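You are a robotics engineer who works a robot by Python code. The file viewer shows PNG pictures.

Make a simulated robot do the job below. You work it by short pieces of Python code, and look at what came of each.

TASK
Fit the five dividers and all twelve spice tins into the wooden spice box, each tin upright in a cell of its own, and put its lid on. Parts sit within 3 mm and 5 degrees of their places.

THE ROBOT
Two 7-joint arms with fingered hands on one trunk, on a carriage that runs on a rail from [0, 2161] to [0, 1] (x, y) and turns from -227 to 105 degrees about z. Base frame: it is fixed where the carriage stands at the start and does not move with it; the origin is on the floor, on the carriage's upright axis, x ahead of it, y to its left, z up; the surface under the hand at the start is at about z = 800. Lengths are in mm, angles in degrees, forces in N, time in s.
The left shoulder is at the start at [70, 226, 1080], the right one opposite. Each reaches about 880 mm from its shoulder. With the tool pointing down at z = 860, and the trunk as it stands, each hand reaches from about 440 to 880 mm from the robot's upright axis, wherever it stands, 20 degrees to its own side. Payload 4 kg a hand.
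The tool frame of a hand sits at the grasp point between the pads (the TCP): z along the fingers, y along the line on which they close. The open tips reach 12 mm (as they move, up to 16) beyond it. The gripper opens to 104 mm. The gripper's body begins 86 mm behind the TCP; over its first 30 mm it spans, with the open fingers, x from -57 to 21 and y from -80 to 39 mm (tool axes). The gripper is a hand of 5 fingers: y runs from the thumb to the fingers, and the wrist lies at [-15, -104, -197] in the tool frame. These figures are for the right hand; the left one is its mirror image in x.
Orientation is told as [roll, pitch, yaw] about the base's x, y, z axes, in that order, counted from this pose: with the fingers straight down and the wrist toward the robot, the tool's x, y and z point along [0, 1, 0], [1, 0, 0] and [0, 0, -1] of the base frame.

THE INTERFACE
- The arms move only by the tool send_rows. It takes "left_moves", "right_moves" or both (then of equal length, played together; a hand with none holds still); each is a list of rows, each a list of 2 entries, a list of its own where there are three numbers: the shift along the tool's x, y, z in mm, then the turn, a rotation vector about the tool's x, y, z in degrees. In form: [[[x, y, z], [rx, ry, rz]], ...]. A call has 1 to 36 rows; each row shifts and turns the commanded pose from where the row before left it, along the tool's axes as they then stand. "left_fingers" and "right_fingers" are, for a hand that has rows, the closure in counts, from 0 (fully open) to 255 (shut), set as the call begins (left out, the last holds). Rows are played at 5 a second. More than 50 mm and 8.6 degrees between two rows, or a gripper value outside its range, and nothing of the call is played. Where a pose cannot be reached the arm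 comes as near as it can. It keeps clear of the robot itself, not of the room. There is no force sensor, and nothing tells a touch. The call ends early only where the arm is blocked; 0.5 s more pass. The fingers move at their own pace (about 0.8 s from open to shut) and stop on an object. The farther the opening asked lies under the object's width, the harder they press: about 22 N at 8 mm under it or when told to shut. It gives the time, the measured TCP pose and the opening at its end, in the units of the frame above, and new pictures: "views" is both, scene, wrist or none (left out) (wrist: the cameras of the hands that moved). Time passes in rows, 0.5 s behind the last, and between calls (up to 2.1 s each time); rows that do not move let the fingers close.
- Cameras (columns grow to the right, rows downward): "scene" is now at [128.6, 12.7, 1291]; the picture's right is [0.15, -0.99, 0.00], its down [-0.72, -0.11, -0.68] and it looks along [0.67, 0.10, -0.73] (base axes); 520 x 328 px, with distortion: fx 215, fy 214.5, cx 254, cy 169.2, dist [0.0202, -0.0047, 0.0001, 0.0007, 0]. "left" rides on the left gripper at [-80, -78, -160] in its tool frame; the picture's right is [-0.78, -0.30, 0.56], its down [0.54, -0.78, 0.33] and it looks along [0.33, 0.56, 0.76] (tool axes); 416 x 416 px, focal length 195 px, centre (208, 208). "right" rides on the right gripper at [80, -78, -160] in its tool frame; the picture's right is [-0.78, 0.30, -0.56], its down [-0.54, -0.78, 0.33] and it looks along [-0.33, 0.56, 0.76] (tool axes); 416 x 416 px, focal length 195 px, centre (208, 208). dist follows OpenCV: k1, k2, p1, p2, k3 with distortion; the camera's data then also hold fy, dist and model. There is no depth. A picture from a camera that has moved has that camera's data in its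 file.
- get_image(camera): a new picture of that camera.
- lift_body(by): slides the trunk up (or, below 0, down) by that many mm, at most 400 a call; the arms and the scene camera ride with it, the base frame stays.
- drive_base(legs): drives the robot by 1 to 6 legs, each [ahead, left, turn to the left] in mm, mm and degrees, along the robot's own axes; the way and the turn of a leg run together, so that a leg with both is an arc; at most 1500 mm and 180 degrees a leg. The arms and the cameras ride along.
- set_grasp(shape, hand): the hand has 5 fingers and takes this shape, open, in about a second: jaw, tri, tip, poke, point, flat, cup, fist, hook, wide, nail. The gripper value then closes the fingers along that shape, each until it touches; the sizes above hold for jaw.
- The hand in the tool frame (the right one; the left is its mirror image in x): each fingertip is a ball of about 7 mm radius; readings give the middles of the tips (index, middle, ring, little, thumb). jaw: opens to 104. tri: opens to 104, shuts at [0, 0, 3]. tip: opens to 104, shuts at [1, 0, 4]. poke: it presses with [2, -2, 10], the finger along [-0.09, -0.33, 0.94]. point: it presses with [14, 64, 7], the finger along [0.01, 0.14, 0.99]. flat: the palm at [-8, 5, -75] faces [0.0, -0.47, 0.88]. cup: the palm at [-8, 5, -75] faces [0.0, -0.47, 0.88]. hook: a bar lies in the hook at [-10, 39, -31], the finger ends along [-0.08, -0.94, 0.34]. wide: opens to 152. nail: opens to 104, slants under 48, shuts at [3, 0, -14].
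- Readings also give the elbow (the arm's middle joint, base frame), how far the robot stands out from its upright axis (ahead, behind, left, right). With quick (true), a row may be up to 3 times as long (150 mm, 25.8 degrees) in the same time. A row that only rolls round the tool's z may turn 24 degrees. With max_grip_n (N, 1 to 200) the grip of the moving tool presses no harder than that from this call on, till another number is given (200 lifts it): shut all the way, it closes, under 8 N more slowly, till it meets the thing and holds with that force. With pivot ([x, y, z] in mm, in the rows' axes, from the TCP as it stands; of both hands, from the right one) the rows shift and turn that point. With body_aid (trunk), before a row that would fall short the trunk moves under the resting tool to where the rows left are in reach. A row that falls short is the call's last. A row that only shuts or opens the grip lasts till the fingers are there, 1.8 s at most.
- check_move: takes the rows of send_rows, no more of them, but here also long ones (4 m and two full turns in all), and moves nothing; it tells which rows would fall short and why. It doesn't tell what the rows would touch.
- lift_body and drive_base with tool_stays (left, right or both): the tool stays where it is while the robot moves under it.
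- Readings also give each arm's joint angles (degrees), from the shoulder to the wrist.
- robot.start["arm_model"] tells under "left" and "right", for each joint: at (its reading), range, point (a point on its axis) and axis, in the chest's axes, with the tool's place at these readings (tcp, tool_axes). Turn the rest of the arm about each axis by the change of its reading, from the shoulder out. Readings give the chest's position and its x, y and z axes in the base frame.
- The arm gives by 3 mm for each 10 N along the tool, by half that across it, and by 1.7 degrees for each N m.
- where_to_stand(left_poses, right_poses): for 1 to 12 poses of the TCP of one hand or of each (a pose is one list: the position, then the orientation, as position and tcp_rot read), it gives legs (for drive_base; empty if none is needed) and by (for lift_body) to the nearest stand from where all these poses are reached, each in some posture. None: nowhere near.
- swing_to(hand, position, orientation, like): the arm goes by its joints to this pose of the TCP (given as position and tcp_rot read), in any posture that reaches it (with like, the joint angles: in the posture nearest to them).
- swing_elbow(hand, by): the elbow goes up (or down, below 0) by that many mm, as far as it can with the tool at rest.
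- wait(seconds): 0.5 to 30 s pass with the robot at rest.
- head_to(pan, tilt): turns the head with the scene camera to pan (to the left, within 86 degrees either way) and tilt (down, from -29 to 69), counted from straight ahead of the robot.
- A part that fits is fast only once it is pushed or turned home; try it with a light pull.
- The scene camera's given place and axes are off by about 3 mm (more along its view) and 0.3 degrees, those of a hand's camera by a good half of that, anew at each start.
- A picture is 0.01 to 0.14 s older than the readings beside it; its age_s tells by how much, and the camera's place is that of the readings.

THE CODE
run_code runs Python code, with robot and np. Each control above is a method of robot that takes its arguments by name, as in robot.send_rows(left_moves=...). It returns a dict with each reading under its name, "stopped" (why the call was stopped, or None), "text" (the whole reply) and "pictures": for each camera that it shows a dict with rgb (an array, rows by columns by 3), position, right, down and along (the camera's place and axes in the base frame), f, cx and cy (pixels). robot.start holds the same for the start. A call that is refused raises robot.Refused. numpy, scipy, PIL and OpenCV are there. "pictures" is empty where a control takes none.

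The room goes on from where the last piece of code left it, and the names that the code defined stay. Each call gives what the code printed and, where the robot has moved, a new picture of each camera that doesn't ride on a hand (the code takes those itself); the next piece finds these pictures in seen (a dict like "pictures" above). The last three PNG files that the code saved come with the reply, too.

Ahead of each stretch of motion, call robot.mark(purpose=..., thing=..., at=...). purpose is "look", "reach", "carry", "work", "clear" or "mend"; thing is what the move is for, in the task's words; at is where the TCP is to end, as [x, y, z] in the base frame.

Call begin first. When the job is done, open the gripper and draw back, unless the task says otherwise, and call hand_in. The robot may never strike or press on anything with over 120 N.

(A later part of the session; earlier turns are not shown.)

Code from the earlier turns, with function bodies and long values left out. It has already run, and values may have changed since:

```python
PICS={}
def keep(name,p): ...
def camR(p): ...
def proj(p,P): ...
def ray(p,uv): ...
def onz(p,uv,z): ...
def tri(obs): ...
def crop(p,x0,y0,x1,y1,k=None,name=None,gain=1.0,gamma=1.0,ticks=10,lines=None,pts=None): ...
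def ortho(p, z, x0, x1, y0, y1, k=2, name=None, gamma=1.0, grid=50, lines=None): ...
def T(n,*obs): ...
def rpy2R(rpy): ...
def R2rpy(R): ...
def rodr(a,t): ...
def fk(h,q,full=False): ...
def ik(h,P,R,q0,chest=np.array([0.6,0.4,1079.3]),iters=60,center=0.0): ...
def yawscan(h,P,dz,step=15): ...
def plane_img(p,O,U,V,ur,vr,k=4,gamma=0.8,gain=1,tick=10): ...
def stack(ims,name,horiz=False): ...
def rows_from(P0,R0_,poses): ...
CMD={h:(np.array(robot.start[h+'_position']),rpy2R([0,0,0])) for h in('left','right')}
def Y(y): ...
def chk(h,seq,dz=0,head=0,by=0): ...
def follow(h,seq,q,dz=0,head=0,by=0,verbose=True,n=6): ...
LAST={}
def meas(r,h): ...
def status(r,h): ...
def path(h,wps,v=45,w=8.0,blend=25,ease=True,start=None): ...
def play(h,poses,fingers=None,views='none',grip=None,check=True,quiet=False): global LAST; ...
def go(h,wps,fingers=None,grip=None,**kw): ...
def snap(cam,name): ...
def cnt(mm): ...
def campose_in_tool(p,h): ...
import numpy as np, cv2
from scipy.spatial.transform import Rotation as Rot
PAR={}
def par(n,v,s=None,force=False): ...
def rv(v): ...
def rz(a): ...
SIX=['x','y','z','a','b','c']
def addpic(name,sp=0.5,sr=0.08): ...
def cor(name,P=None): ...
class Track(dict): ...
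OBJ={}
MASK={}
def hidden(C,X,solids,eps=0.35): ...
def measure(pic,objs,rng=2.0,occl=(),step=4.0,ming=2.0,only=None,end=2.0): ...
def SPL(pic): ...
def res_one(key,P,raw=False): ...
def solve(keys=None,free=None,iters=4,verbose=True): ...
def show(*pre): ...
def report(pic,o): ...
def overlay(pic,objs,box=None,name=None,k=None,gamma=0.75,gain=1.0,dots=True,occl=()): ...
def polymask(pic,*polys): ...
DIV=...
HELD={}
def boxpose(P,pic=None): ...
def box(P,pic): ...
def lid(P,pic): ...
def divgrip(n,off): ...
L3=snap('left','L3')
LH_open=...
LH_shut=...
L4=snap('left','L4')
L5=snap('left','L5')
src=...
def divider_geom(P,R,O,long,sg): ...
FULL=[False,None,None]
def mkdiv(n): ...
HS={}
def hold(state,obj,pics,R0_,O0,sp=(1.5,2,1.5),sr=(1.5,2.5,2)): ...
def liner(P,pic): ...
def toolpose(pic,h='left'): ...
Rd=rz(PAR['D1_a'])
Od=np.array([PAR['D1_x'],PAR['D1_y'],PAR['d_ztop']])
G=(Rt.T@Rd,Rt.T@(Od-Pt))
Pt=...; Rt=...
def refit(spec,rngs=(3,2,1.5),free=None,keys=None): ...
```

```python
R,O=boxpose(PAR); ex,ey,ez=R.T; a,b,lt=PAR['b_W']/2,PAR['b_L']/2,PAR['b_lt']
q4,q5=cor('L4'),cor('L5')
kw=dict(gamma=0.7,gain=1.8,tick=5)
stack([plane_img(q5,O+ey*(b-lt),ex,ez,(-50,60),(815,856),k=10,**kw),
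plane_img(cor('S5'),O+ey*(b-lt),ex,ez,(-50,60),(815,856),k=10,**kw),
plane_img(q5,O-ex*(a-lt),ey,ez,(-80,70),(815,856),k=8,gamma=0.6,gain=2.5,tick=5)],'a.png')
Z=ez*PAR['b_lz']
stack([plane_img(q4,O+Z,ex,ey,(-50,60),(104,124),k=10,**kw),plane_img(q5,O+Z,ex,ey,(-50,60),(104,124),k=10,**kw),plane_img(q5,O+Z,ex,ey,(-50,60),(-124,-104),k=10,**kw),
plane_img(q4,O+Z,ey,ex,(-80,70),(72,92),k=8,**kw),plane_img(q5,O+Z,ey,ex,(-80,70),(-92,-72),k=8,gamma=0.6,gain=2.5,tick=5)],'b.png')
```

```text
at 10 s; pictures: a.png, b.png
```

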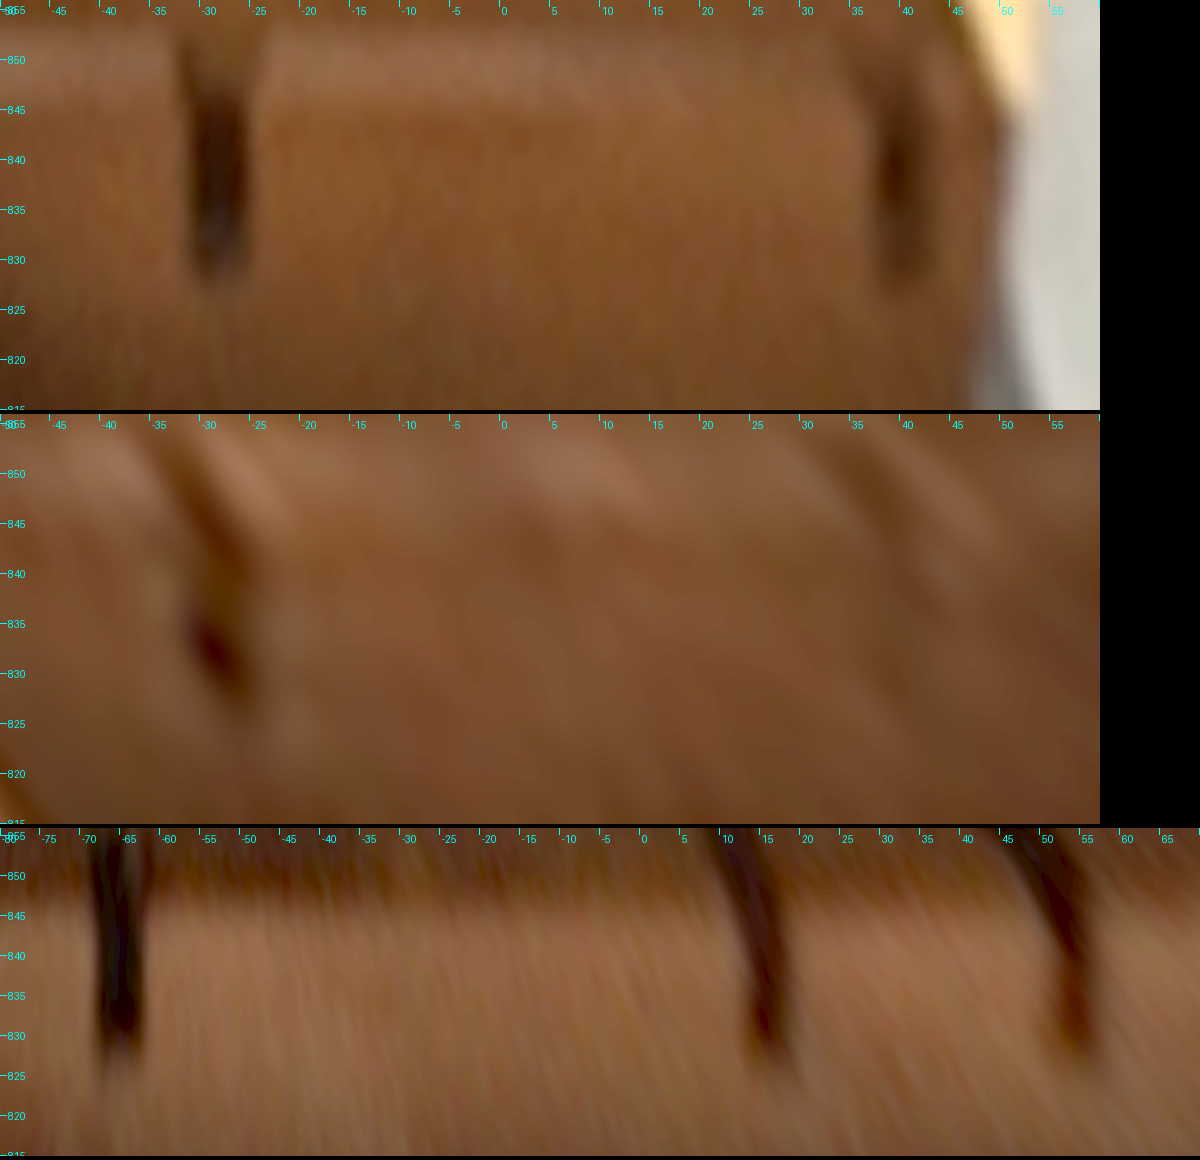

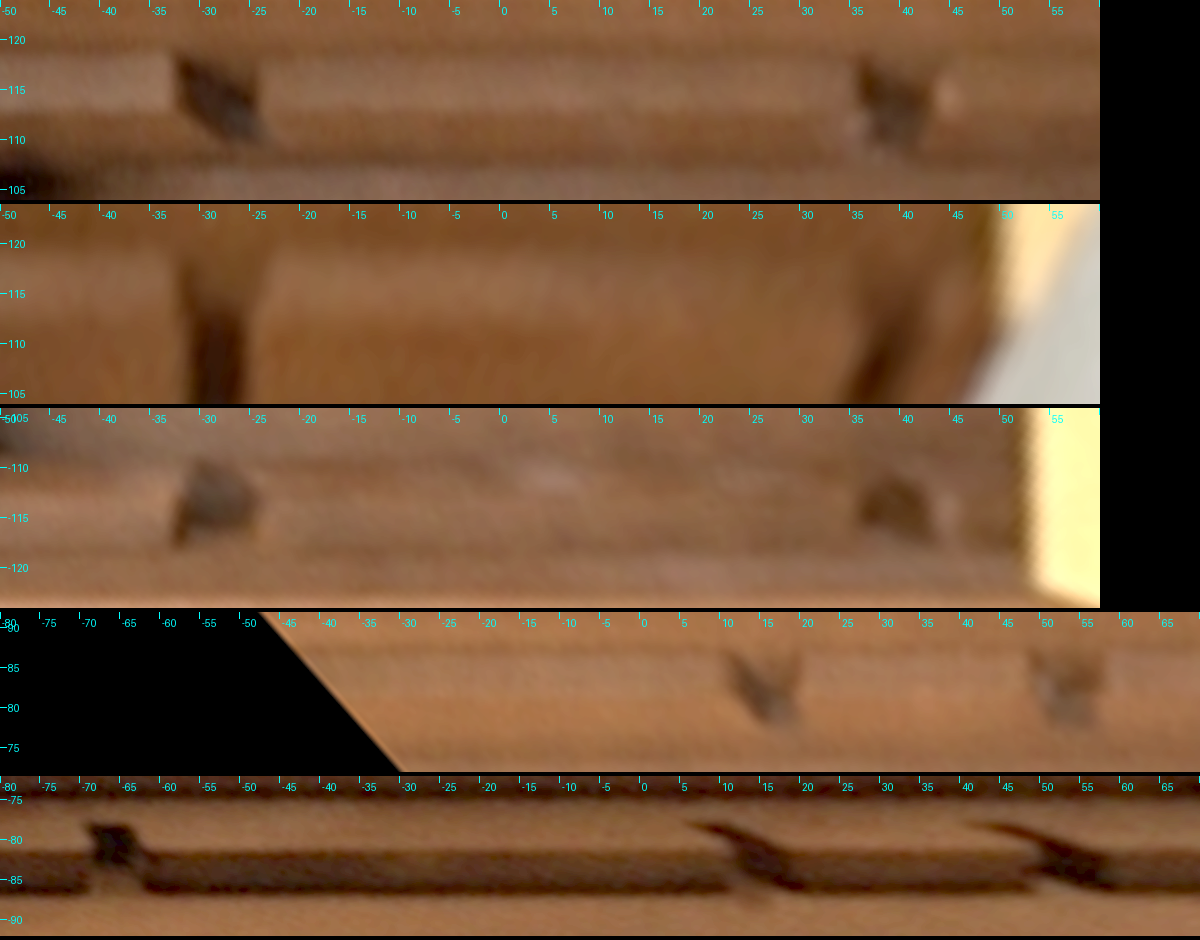

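```python
par('m_1',-28.2,0.25,True);par('m_2',39.8,0.25,True)
SLOT_N=[53.8,15.5,-65.3]
def inbox(R,O):
    Rb,Ob=boxpose(PAR); return Rb.T@R,Rb.T@(O-Ob)
def div_report(st,n):
    R,O=inbox(*HS[st](PAR)); L=(PAR['d_LL'] if DIV[n][4] else PAR['d_LS'])/2-3
    print(st,'top centre',O.round(2),'rpy',Rot.from_matrix(R).as_euler('xyz',degrees=True).round(2),'tab bottoms',(O+R@[0,L,-18]).round(2),(O+R@[0,-L,-18]).round(2))
def target(x,y,z,a=0):
    Rb,Ob=boxpose(PAR); return Rb@rz(a),Ob+Rb@np.array([x,y,z],float)
def tool_for(h,cur,des,cmd=None):
    Pc,Rc=cmd or CMD[h]; D=des[0]@cur[0].T
    return des[1]+D@(Pc-cur[1]),D@Rc
def grip_of(st,pic,h='left'):
    Pt,Rt=toolpose(pic,h); R,O=HS[st](PAR); return Rt.T@R,Rt.T@(O-Pt)
def scene_mask(pic,h='left'):
    # rough capsule mask of hand and forearm in the scene picture
    q=cor(pic); Pt,Rt=toolpose(pic,h); rd=PICS[pic]['read']; sx=1 if h=='right' else -1
    m=np.zeros(q['rgb'].shape[:2],np.uint8); T=lambda x,y,z:Pt+Rt@np.array([sx*x,y,z])
    ft=np.array(rd[h+'_fingertips'])*[sx,1,1]
    caps=[(T(*ft[4]),T(0,-38,-40),11),(T(0,-38,-40),T(0,-40,-90),18),(T(*ft[0]),T(8,30,-40),10),(T(*ft[1]),T(-10,30,-40),10),(T(0,30,-40),T(-5,20,-90),20),(T(-30,10,-60),T(-30,10,-90),22),
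      (T(-15,-20,-95),T(-15,-104,-197),48),(T(80,-78,-160),T(0,-85,-165),22),(T(-15,-104,-197),np.array(rd[h+'_elbow']),60)]
    for A,B,r in caps:
        for X in np.linspace(A,B,25):
            z=(X-q['position'])@q['along']
            if z<60: continue
            u,v=proj(q,X)
            if abs(u)<2000 and abs(v)<2000: cv2.circle(m,(int(u),int(v)),int(r*q['f']/z*1.1+1.5),1,-1)
    MASK[pic]=m>0
NST=[5]
PLACED=[]
def look_div(n,G,extra=(),full=False,scene=True):
    NST[0]+=1; st=str(NST[0]); l='L'+st; s='S'+st
    snap('left',l); snap('scene',s); polymask(l,LH_shut); scene_mask(s)
    Pt,Rt=toolpose(l); hold(st,n,[l,s],Rt@G[0],Pt+Rt@G[1],sp=(1.5,1.5,1.0),sr=(1.5,2,2))
    for o in PLACED:
        for p in (l,s): HELD[(p,o)]=HS['in'+o]
    spec={l:[n,'box','liner']+PLACED+list(extra),s:[n,'box']+['~'+o for o in PLACED]}
    keys=[(p,o) for p in spec for o in spec[p] if o[0]!='~']
    fr=lambda k:k.startswith(('h'+st+'_','pic_'+l+'_','pic_'+s+'_'))
    import io,contextlib
    with contextlib.redirect_stdout(io.StringIO()):
        refit({l:[n,'box']+['~'+o for o in PLACED],s:spec[s]},rngs=(5,3),free=fr,keys=[(l,n),(l,'box'),(s,n),(s,'box')])
        refit(spec,rngs=(2,1.3),free=fr,keys=keys)
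    if full: solve(iters=2)
    div_report(st,n); show('h'+st+'_','pic_'+l+'_')
    return st
div_report('5','D1'); G=grip_of('5','L5')
tp=tool_for('left',HS['5'](PAR),target(39.8,0,897)); print(tp[0],R2rpy(tp[1]))
r=go('left',[tp],v=20)
st=look_div('D1',G,extra=['lid'],full=True); print(r['left_fingertips'])
overlay('L'+st,['D1','box','liner'],name='a.png',gain=1.2)
```

```text
5 top centre [ 39.14  -3.44 928.93] rpy [0.67 2.94 1.  ] tab bottoms [ 36.28 111.3  912.29] [  40.15 -117.79  909.61]
[524.29485286 163.27459584 886.10616603] [-0.62869008 -2.94813788 -2.46967093]
t 10.9 stopped None | left pos [524.5 162.  886.9] rot [-0.7, -2.9, -2.2] open 1.1 | meas-cmd [ 0.2 -1.3  0.8] [-0.07  0.05  0.27] | q [ 54.  43. -48. 124.  40. -96.  56.]
N 4200 chi/N 0.15 step 0.062
6 top centre [4.0070e+01 1.9000e-01 8.9825e+02] rpy [-0.4  -0.39 -0.02] tab bottoms [ 40.23 114.55 879.45] [  40.15 -114.42  881.04]
h6_ x -0.19(0.68)  y 0.86(0.72)  z 0.85(0.64)  a -0.34(0.24)  b -0.34(0.42)  c -0.09(0.15)
pic_L6_ x -0.28(0.32)  y -0.62(0.32)  z 0.41(0.29)  a -0.05(0.06)  b 0.11(0.05)  c -0.03(0.05)
[[-8.2, 5.6, 3.8], [8.1, 4.5, 3.4], [25.3, -5.2, -65.0], [37.4, -6.3, -71.8], [-0.9, -10.3, 2.2]]
at 11 s; pictures: scene, a.png
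```

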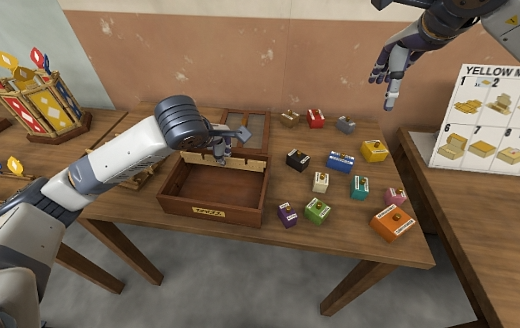

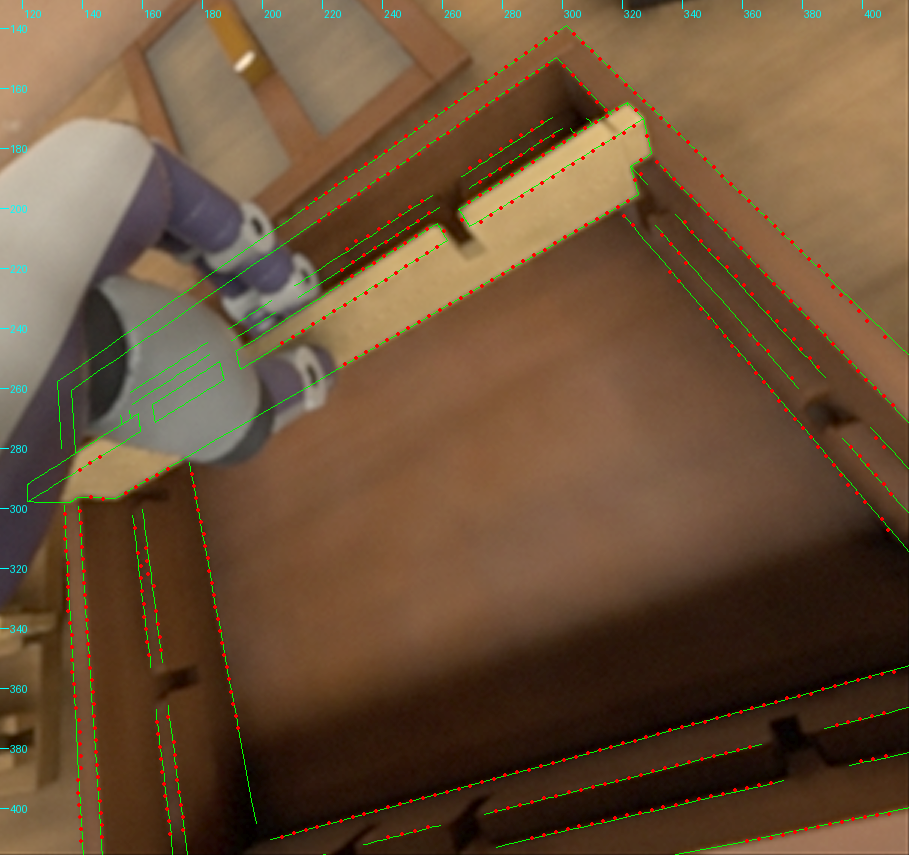

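```python
G=grip_of(st,'L'+st)
tp=tool_for('left',HS[st](PAR),target(39.8,0,868))
r=go('left',[tp],v=10)
st=look_div('D1',G); print(r['left_fingertips'])
overlay('L'+st,['D1','box','liner'],name='a.png',gain=1.2)
```

```text
t 12.4 stopped None | left pos [524.  161.7 855.2] rot [-0.4, -2.4, -2.3] open 1.1 | meas-cmd [ 0.1 -1.5 -0.6] [-0.16  0.16  0.16] | q [ 51.  44. -50. 124.  37. -93.  56.]
7 top centre [ 39.06   1.15 867.19] rpy [-0.86 -0.19 -1.53] tab bottoms [ 42.17 115.31 847.46] [  36.04 -113.56  850.92]
h7_ x -0.63(0.21)  y 1.33(0.15)  z 0.63(0.34)  a -0.77(0.18)  b -0.28(0.19)  c -1.43(0.10)
pic_L7_ x -0.24(0.21)  y -0.32(0.16)  z -0.28(0.11)  a -0.14(0.04)  b -0.00(0.06)  c -0.03(0.05)
[[-8.2, 5.6, 3.8], [8.1, 4.5, 3.4], [25.3, -5.2, -65.0], [37.4, -6.3, -71.8], [-0.9, -10.3, 2.2]]
at 12 s; pictures: scene, a.png
```

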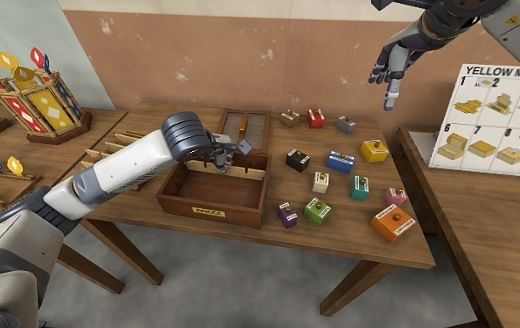

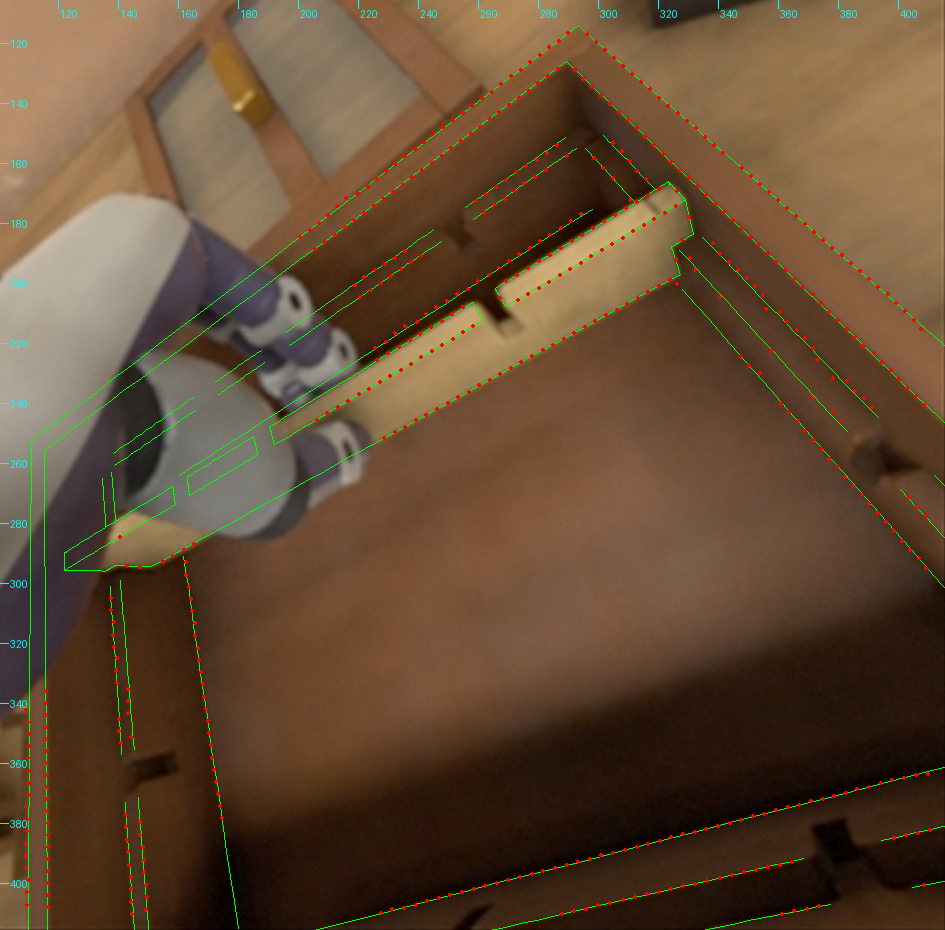

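```python
G=grip_of(st,'L'+st)
tp=tool_for('left',HS[st](PAR),target(39.8,0.3,866.5))
r=play('left',path('left',[tp],v=5,w=1.5,ease=False))
st=look_div('D1',G); print(r['left_fingertips'])
stack([overlay('L'+st,['D1','box','liner'],box=(110,140,370,320),k=4,gain=1.2),overlay('S'+st,['D1','box'],box=(165,135,280,200),k=8,gain=1.2)],'a.png')
```

```text
t 13.5 stopped None | left pos [523.4 162.7 854.6] rot [0.6, -2.3, -1.0] open 0.9 | meas-cmd [-1.3  0.2 -0.5] [-0.03  0.07 -0.03] | q [ 52.  43. -52. 124.  36. -94.  58.]
8 top centre [3.9050e+01 6.1000e-01 8.6659e+02] rpy [-0.72  0.64 -1.85] tab bottoms [ 42.52 114.81 847.15] [  35.16 -114.03  850.03]
h8_ x 0.69(0.18)  y -1.28(0.11)  z -0.07(0.31)  a -0.85(0.15)  b 0.72(0.18)  c -1.65(0.08)
pic_L8_ x -0.97(0.21)  y 0.17(0.15)  z -0.67(0.11)  a -0.12(0.04)  b 0.04(0.06)  c -0.04(0.05)
[[-10.5, 6.2, 4.2], [8.8, 5.9, 2.9], [25.3, -5.2, -65.0], [37.4, -6.3, -71.8], [-1.2, -10.2, 2.5]]
at 13 s; pictures: scene, a.png
```

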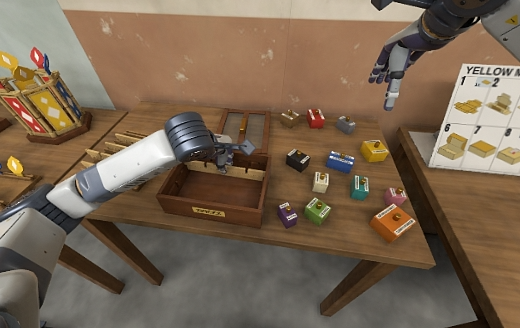

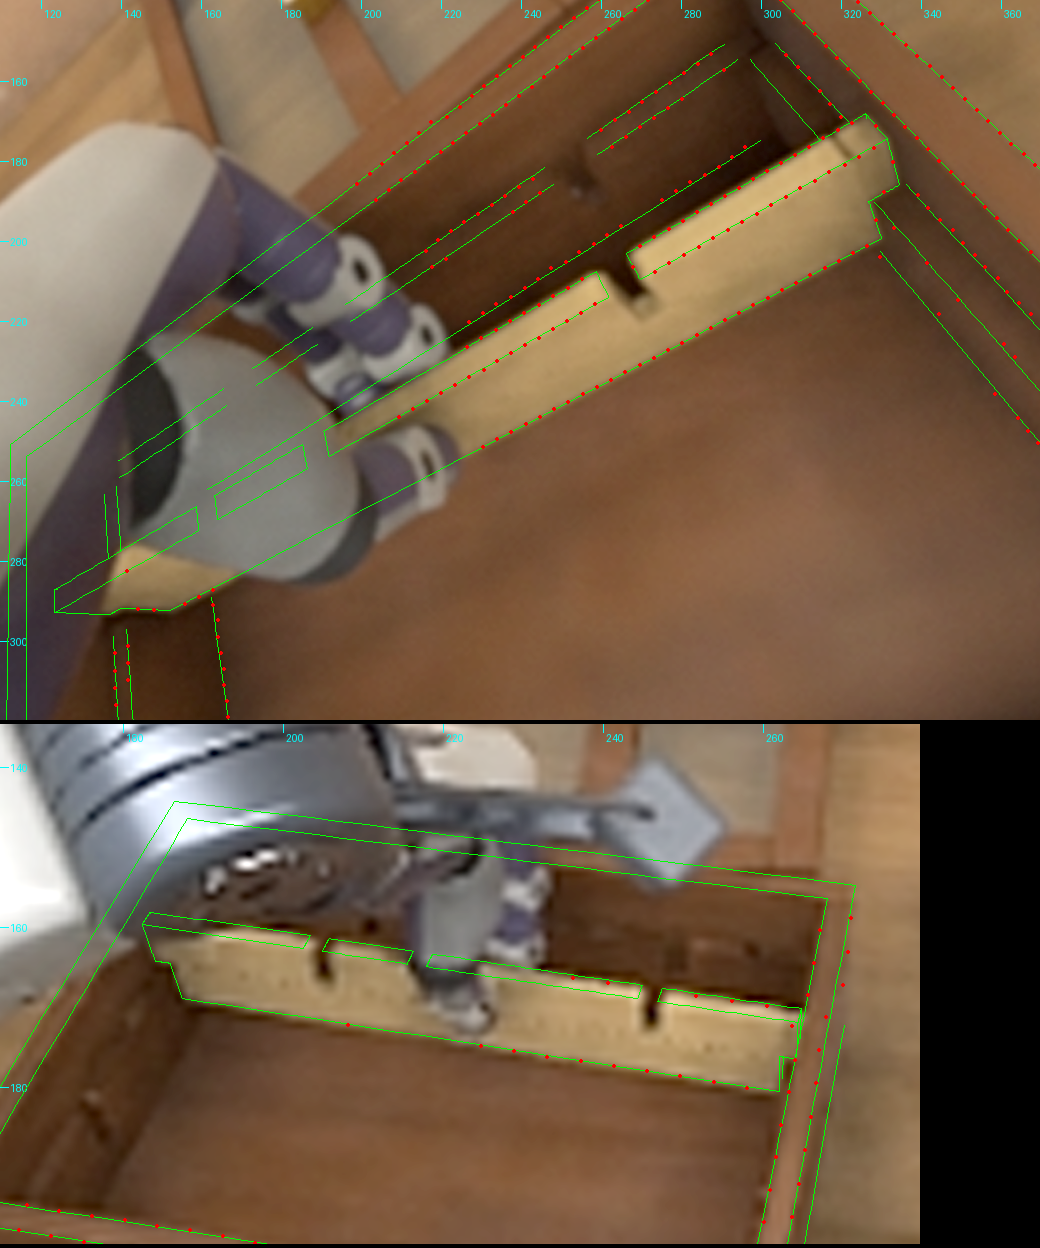

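```python
def incam(st):
    q=cor('L'+st); R,O=HS[st](PAR); C=camR(q)
    return C@R,C@(O-q['position'])
def rel(st,ref):
    R0_,O0=incam(ref); R,O=incam(st)
    return (R0_.T@(O-O0)).round(2),Rot.from_matrix(R0_.T@R).as_rotvec(degrees=True).round(2)
G=grip_of(st,'L'+st)
LAST=robot.wait(seconds=0.8); status(LAST,'left')
st=look_div('D1',G); print(LAST['left_fingertips'])
for s_ in ('4','5','6','7','8','9'): print(s_,rel(s_,'5'))
```

```text
t 14.3 stopped None | left pos [523.4 162.7 854.7] rot [0.6, -2.3, -1.1] open 0.9 | meas-cmd [-1.3  0.2 -0.4] [-0.03  0.07 -0.13] | q [ 52.  43. -52. 124.  36. -94.  58.]
9 top centre [3.9060e+01 7.7000e-01 8.6669e+02] rpy [-0.73  0.68 -1.85] tab bottoms [ 42.52 114.96 847.24] [  35.16 -113.88  850.14]
h9_ x 0.00(0.18)  y 0.16(0.10)  z 0.00(0.31)  a -0.01(0.15)  b 0.04(0.18)  c 0.10(0.08)
pic_L9_ x -0.87(0.21)  y 0.17(0.15)  z -0.67(0.11)  a -0.10(0.04)  b 0.06(0.06)  c -0.01(0.05)
[[-10.5, 6.2, 4.2], [8.8, 5.9, 2.9], [25.3, -5.2, -65.0], [37.4, -6.3, -71.8], [-1.2, -10.2, 2.5]]
4 (array([-0.42,  0.96,  0.6 ]), array([-2.13, -0.65, -3.53]))
5 (array([0., 0., 0.]), array([0., 0., 0.]))
6 (array([-0.64,  0.41,  1.16]), array([-0.34, -0.19, -0.13]))
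7 (array([-0.97,  0.91,  1.86]), array([-1.09, -0.48, -1.6 ]))
8 (array([-0.91,  0.97,  1.94]), array([-1.87,  0.16, -3.2 ]))
9 (array([-0.92,  0.96,  1.89]), array([-1.86,  0.17, -3.2 ]))
at 14 s; pictures: scene
```

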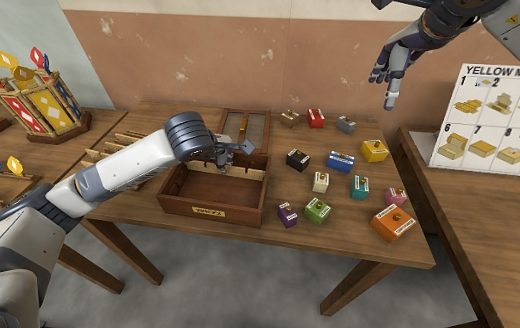

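```python
G=grip_of(st,'L'+st)
cur=HS[st](PAR); des=target(39.8,-0.2,867); des=(des[0]@rv([-0.4,0,0]),des[1])
tp=tool_for('left',cur,des)
r=play('left',path('left',[tp],v=5,w=0.8,ease=False))
st=look_div('D1',G); print(r['left_fingertips'],rel(st,'5'))
```

```text
t 15.2 stopped None | left pos [524.  162.2 854.6] rot [0.8, -2.9, 1.1] open 0.9 | meas-cmd [-1.6  0.6 -0.8] [-0.13  0.16  0.23] | q [ 52.  42. -52. 124.  34. -96.  60.]
10 top centre [ 4.0030e+01 -1.1000e-01  8.6639e+02] rpy [ 1.36  0.35 -0.4 ] tab bottoms [ 40.75 114.77 851.12] [  39.11 -114.14  845.67]
h10_ x 0.58(0.19)  y -0.33(0.11)  z -0.20(0.33)  a 1.87(0.17)  b 0.25(0.19)  c -0.76(0.09)
pic_L10_ x -1.51(0.22)  y -0.18(0.15)  z -0.13(0.11)  a -0.21(0.04)  b 0.05(0.06)  c 0.01(0.05)
[[-10.5, 6.2, 4.2], [8.8, 5.9, 2.9], [25.3, -5.2, -65.0], [37.4, -6.3, -71.8], [-1.2, -10.2, 2.5]] (array([-0.54,  0.75,  1.51]), array([-0.07,  0.34, -3.91]))
at 15 s; pictures: scene
```

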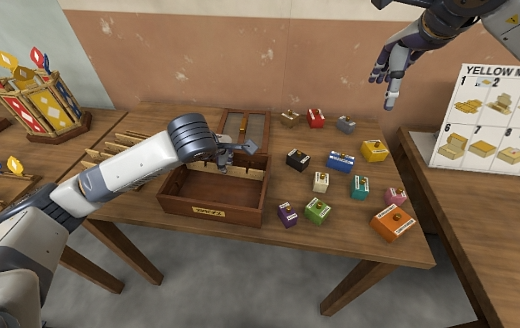

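```python
G=grip_of(st,'L'+st)
cur=HS[st](PAR); des=target(39.8,-0.1,857.5,-0.1); des=(des[0]@rv([0.7,0,0]),des[1])
tp=tool_for('left',cur,des)
r=play('left',path('left',[tp],v=3.5,w=0.8,ease=False))
st=look_div('D1',G); print(r['left_fingertips'],rel(st,'5'))
stack([overlay('L'+st,['D1','box','liner'],box=(110,140,370,320),k=4,gain=1.2),overlay('S'+st,['D1','box'],box=(165,135,280,200),k=8,gain=1.2)],'a.png')
```

```text
t 16.1 stopped None | left pos [526.6 160.5 847.1] rot [0.5, -3.5, 1.0] open 1.3 | meas-cmd [ 1.1 -1.   0.5] [ 0.26 -0.12 -0.19] | q [ 51.  42. -52. 124.  33. -94.  60.]
11 top centre [ 3.9620e+01 -1.4000e-01  8.5953e+02] rpy [ 1.96 -1.08 -0.6 ] tab bottoms [ 41.09 114.89 845.46] [  38.85 -113.94  837.63]
h11_ x -2.95(0.21)  y 1.53(0.12)  z 0.64(0.36)  a 0.86(0.18)  b -0.81(0.19)  c -0.06(0.09)
pic_L11_ x -0.39(0.22)  y 0.14(0.14)  z 0.21(0.12)  a -0.20(0.04)  b -0.03(0.06)  c -0.04(0.05)
[[-9.1, 4.3, 4.8], [9.2, 4.8, 3.0], [25.3, -5.2, -65.0], [37.4, -6.3, -71.8], [0.2, -10.5, 3.1]] (array([-1.29,  1.27,  2.22]), array([ 0.87, -0.37, -4.01]))
at 16 s; pictures: scene, a.png
```

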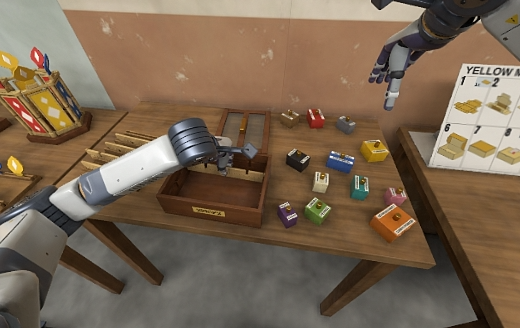

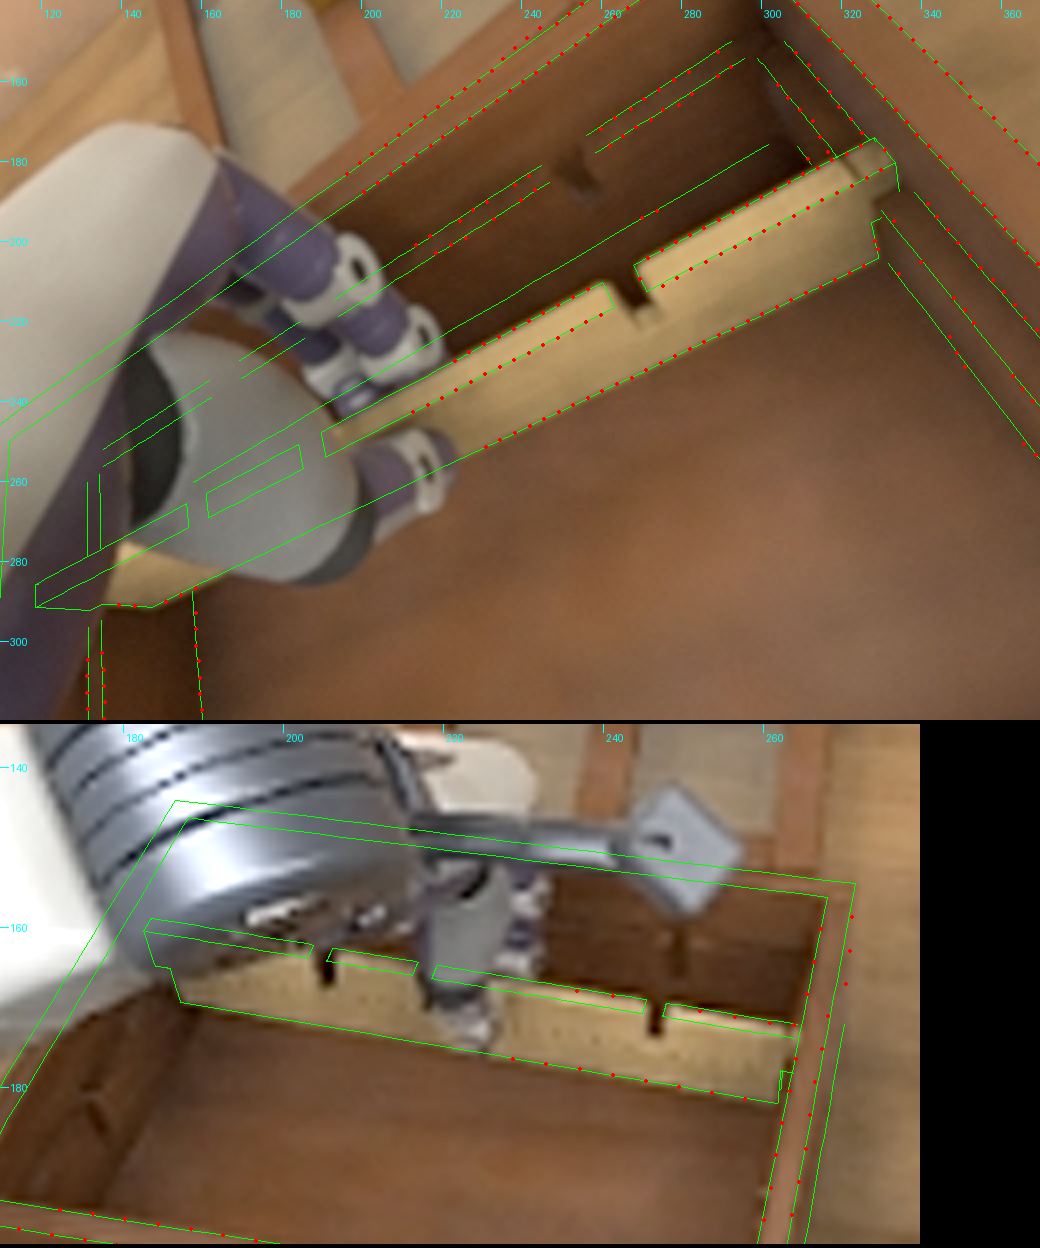

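```python
G=grip_of(st,'L'+st)
Pc,Rc=CMD['left']
R1=rz(0.7)@rv([-0.5,0.8,0])@Rc
r=play('left',[(Pc+[-1.6,0,0.3],R1),(Pc+[-2.0,0,-1.5],R1),(Pc+[-2.0,0,-3.5],R1)])
st=look_div('D1',G); print(r['left_fingertips'],rel(st,'5'))
```

```text
t 17.2 stopped None | left pos [524.4 161.  843.5] rot [-0.2, -2.6, 2.1] open 1.3 | meas-cmd [ 0.9 -0.5  0.4] [ 0.04 -0.03  0.17] | q [ 50.  42. -52. 124.  33. -95.  61.]
12 top centre [3.9600e+01 1.8000e-01 8.5433e+02] rpy [-1.11  0.13 -0.1 ] tab bottoms [ 39.75 114.3  834.12] [  39.37 -114.64  838.54]
h12_ x 2.07(0.21)  y -0.28(0.11)  z -1.61(0.35)  a -2.31(0.18)  b 0.35(0.19)  c -0.57(0.09)
pic_L12_ x -0.74(0.23)  y -0.38(0.15)  z -0.77(0.12)  a -0.14(0.04)  b 0.01(0.06)  c -0.10(0.05)
[[-9.1, 4.3, 4.8], [9.5, 6.1, 3.6], [25.3, -5.2, -65.0], [37.4, -6.3, -71.8], [0.6, -10.1, 1.9]] (array([-0.21,  1.4 ,  0.93]), array([-1.46, -0.03, -4.6 ]))
at 17 s; pictures: scene
```

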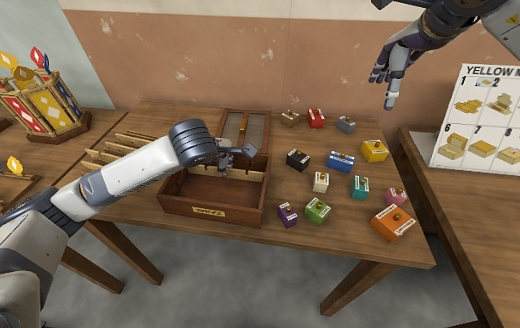

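```python
G=grip_of(st,'L'+st)
Pc,Rc=CMD['left']
r=play('left',[(Pc+[0,0,-4],Rc),(Pc+[0,0,-8],Rc),(Pc+[0,0,-11],Rc)])
G=(G[0]@rv([1.0,0,0]),G[1]+[0,0,-1.5])
st=look_div('D1',G); print(r['left_fingertips'],rel(st,'5'))
stack([overlay('L'+st,['D1','box','liner'],box=(110,140,370,320),k=4,gain=1.2),crop(PICS['L'+st],290,140,370,220,k=6,gain=1.4,gamma=0.7)],'a.png')
```

```text
t 18.1 stopped None | left pos [524.5 160.7 835.4] rot [-0.3, -2.9, 2.2] open 1.6 | meas-cmd [ 1.  -0.8  3.3] [-0.05 -0.33  0.27] | q [ 49.  42. -52. 124.  32. -94.  61.]
13 top centre [ 4.0200e+01 -2.8000e-01  8.4729e+02] rpy [-0.37  0.18 -0.33] tab bottoms [ 40.81 114.08 828.54] [  39.48 -114.89  830.04]
h13_ x 0.63(0.29)  y -0.18(0.12)  z -0.43(0.39)  a -0.19(0.18)  b 0.35(0.20)  c -0.33(0.09)
pic_L13_ x -0.78(0.30)  y -0.06(0.18)  z 0.02(0.20)  a -0.05(0.06)  b 0.04(0.07)  c -0.07(0.05)
[[-8.3, 5.0, 4.0], [9.5, 6.1, 3.6], [25.3, -5.2, -65.0], [37.4, -6.3, -71.8], [0.6, -10.1, 1.9]] (array([-0.14,  1.32,  2.2 ]), array([-0.68,  0.24, -4.78]))
at 18 s; pictures: scene, a.png
```

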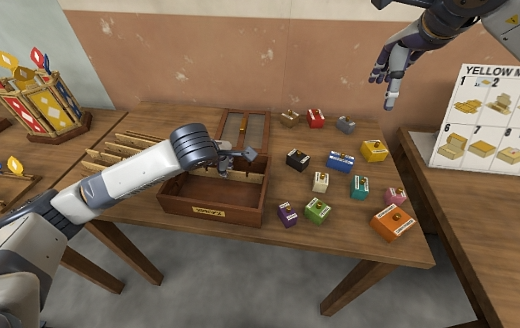

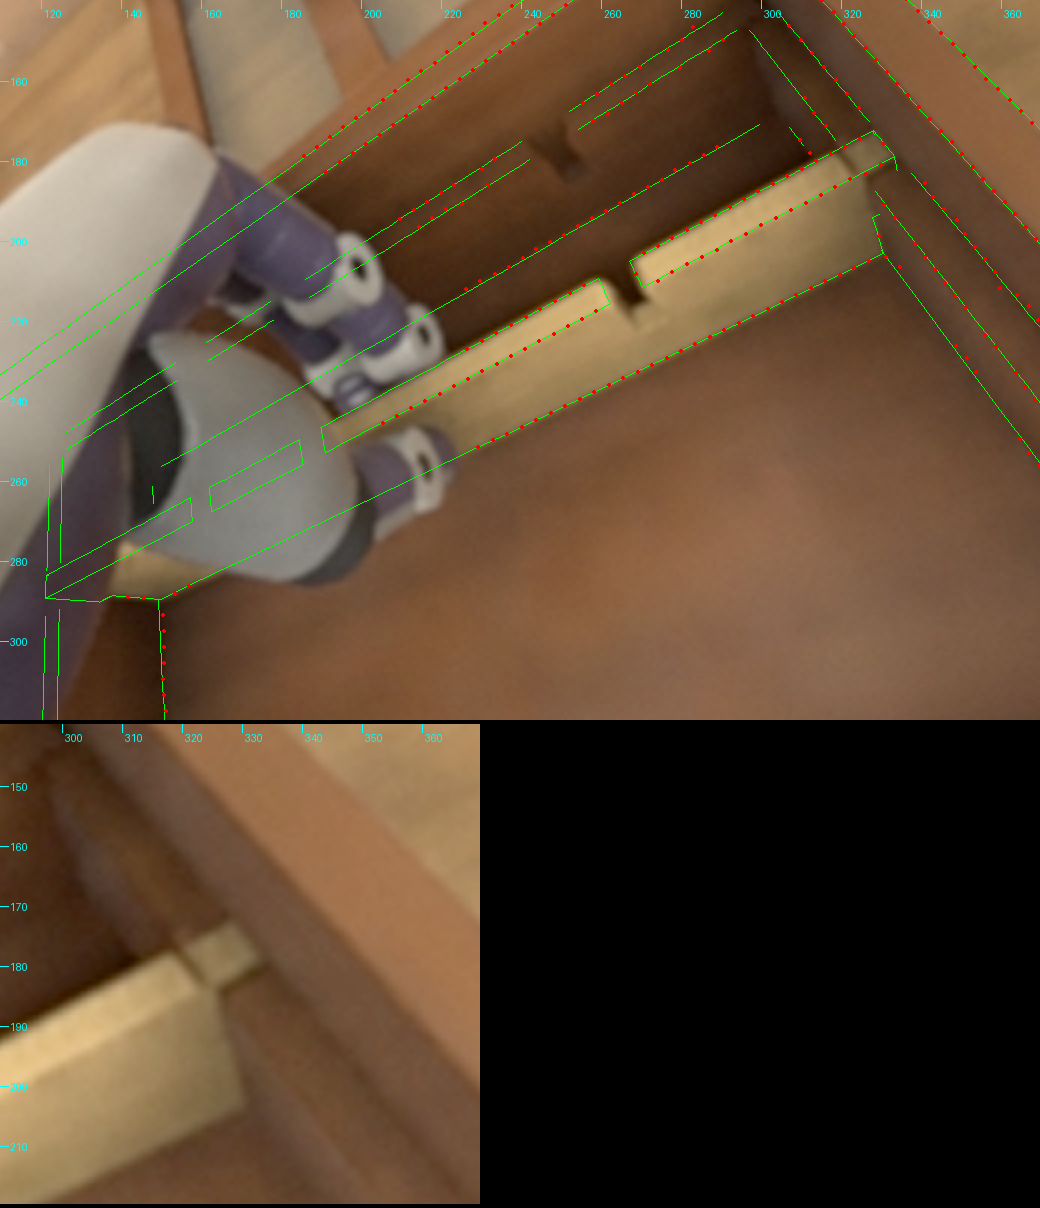

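```python
def placed(n,x,y,a):
    for k,v,s in (('x',x,0.4),('y',y,0.6),('z',0,1.5),('a',a,0.15),('r',0,0.5),('t',0,0.3)): par('in%s_%s'%(n,k),v,s,force=True)
    def f(P,pic=None):
        Rb,Ob=boxpose(P); g=lambda k:P['in%s_%s'%(n,k)]
        return Rb@rz(g('a'))@rv([g('t'),g('r'),0]),Ob+Rb@np.array([g('x'),g('y'),P['b_lz']+g('z')])
    HS['in'+n]=f; PLACED.append(n)
placed('D1',39.8,0,0)
Pc,Rc=CMD['left']
robot.mark(purpose='clear',thing='first long divider',at=[float(Pc[0]),float(Pc[1]),900.])
r=play('left',[(Pc+[0.5,-0.5,2.5],Rc)],fingers=cnt(20))
g=divgrip('D4',4); print(g)
robot.mark(purpose='reach',thing='second long divider',at=[float(g[0]),float(g[1]),839.])
r=go('left',[(Pc+[0,0,68],Rc),(g[0],g[1],900,-9.1),(g[0],g[1],865,-9.1),(g[0],g[1],839.5,-9.1)],v=[30,48,30,18])
print(r['left_fingertips'])
snap('left','L14');snap('scene','S14');polymask('L14',LH_open);scene_mask('S14')
for p in('L14','S14'): HELD[(p,'D1')]=HS['inD1']
refit({'L14':['D4','D5','D3','D2','box'],'S14':['box','D1']},rngs=(3,1.5))
show('D4_','D5_','D3_','D2_','b_','inD1','pic_L14')
Pt,Rt=toolpose('L14'); print(Rt.T@(np.array([PAR['D4_x'],PAR['D4_y'],PAR['d_ztop']])-Pt))
overlay('L14',['D4','D5','D3','D2','box'],name='a.png')
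```

```text
t 18.8 stopped None | left pos [522.7 161.5 833.4] rot [-0.2, -2.6, 2.0] open 9.6 | meas-cmd [-1.3  0.5 -1.2] [ 0.04 -0.03  0.07] | q [ 49.  42. -53. 123.  32. -94.  61.]
[526.56071085 492.77881342   0.        ]
t 22.2 stopped None | left pos [524.8 492.9 838.1] rot [0.2, 0.0, -8.9] open 20.8 | meas-cmd [-1.8  0.1 -1.4] [ 0.2  -0.03  0.2 ] | q [ 30.  84. -34.  98.  83. -50.   2.]
[[-8.5, 17.6, 4.2], [8.6, 16.2, 4.7], [25.4, -6.8, -55.3], [35.5, -8.2, -62.3], [-0.2, -17.7, 2.6]]
N 8749 chi/N 0.13 step 0.495
N 8718 chi/N 0.13 step 0.225
D4_ x 525.45(0.53)  y 488.11(0.55)  a -8.90(0.06)  r -0.36(0.38)
D5_ x 480.92(0.55)  y 496.13(0.61)  a -8.81(0.08)  r -0.08(0.40)
D3_ x 570.20(0.52)  y 481.86(0.57)  a -8.88(0.07)  r -0.37(0.40)
D2_ x 614.80(0.52)  y 474.96(0.57)  a -8.89(0.07)  r -0.22(0.39)
b_ x 484.02(0.45)  y 165.74(0.48)  a -1.57(0.06)  L 236.67(0.23)  W 173.97(0.19)  t 8.61(0.03)  z 873.72(0.40)  lt 6.13(0.04)  lz 845.81(0.41)  fz 809.93(0.44)  nw 7.00(1.00)  cw 9.00(1.00)
inD1 _x 40.27(0.38)  _y -0.03(0.59)  _z 5.21(0.71)  _a -0.00(0.14)  _r -0.46(0.47)  _t -0.01(0.24)
pic_L14 _x -0.07(0.30)  _y 0.21(0.31)  _z -0.22(0.24)  _a -0.00(0.06)  _b -0.07(0.06)  _c 0.01(0.05)
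[-4.60248383  1.38700529 -9.65902435]
at 22 s; pictures: scene, a.png
```

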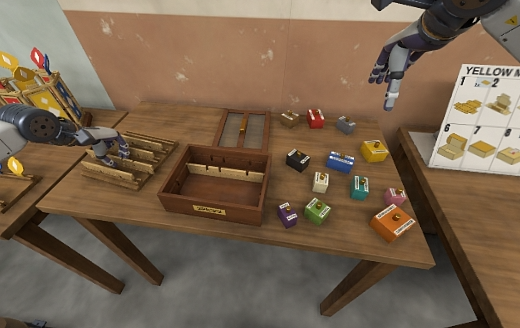

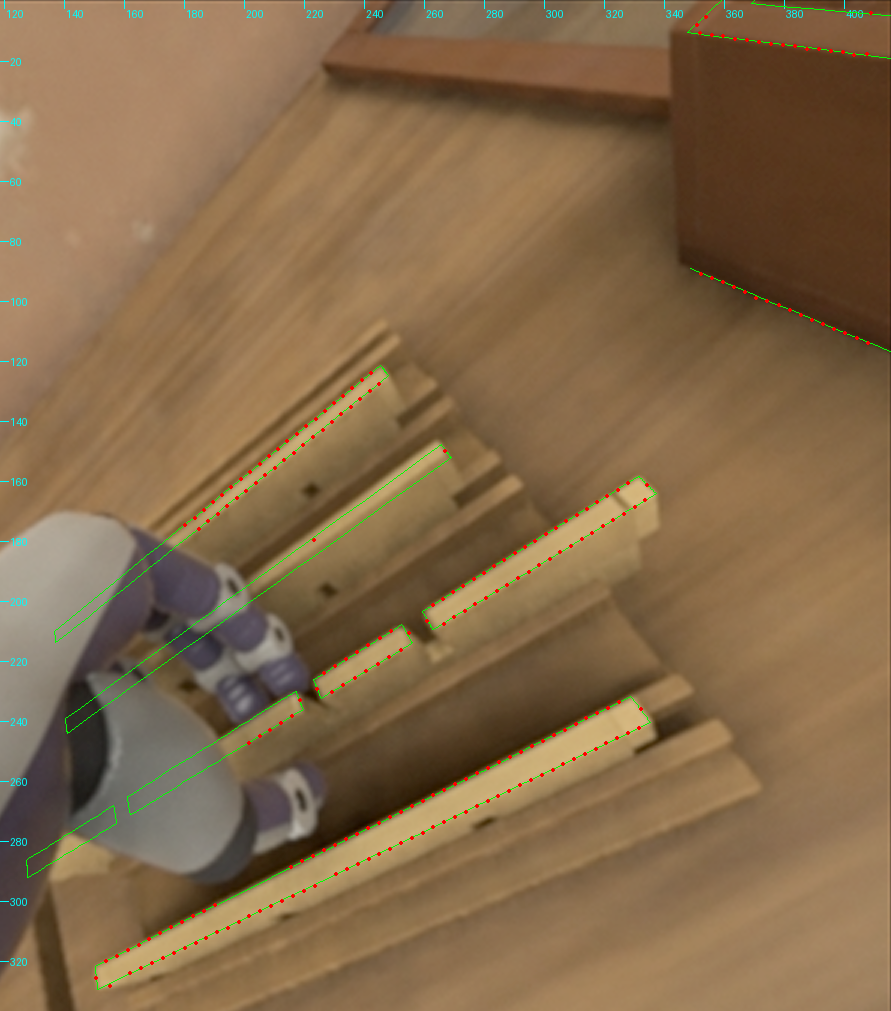

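```python
PAR['inD1_z']=0
stack([overlay('S14',['D1','box','liner'],box=(165,135,280,200),k=10,gain=1.2,dots=False),crop(PICS['S14'],165,135,280,200,k=10,gain=1.2,gamma=0.75)],'a.png')
stack([crop(PICS['S14'],70,115,190,195,k=7,gamma=0.75),crop(PICS['S4'],70,115,190,195,k=7,gamma=0.75)],'b.png')
stack([crop(PICS['L14'],150,100,300,260,k=5,gamma=0.75),overlay('L4',['D2','D3','D4','D5'],k=4)],'c.png',True)
```

```text
at 22 s; pictures: a.png, b.png, c.png
```

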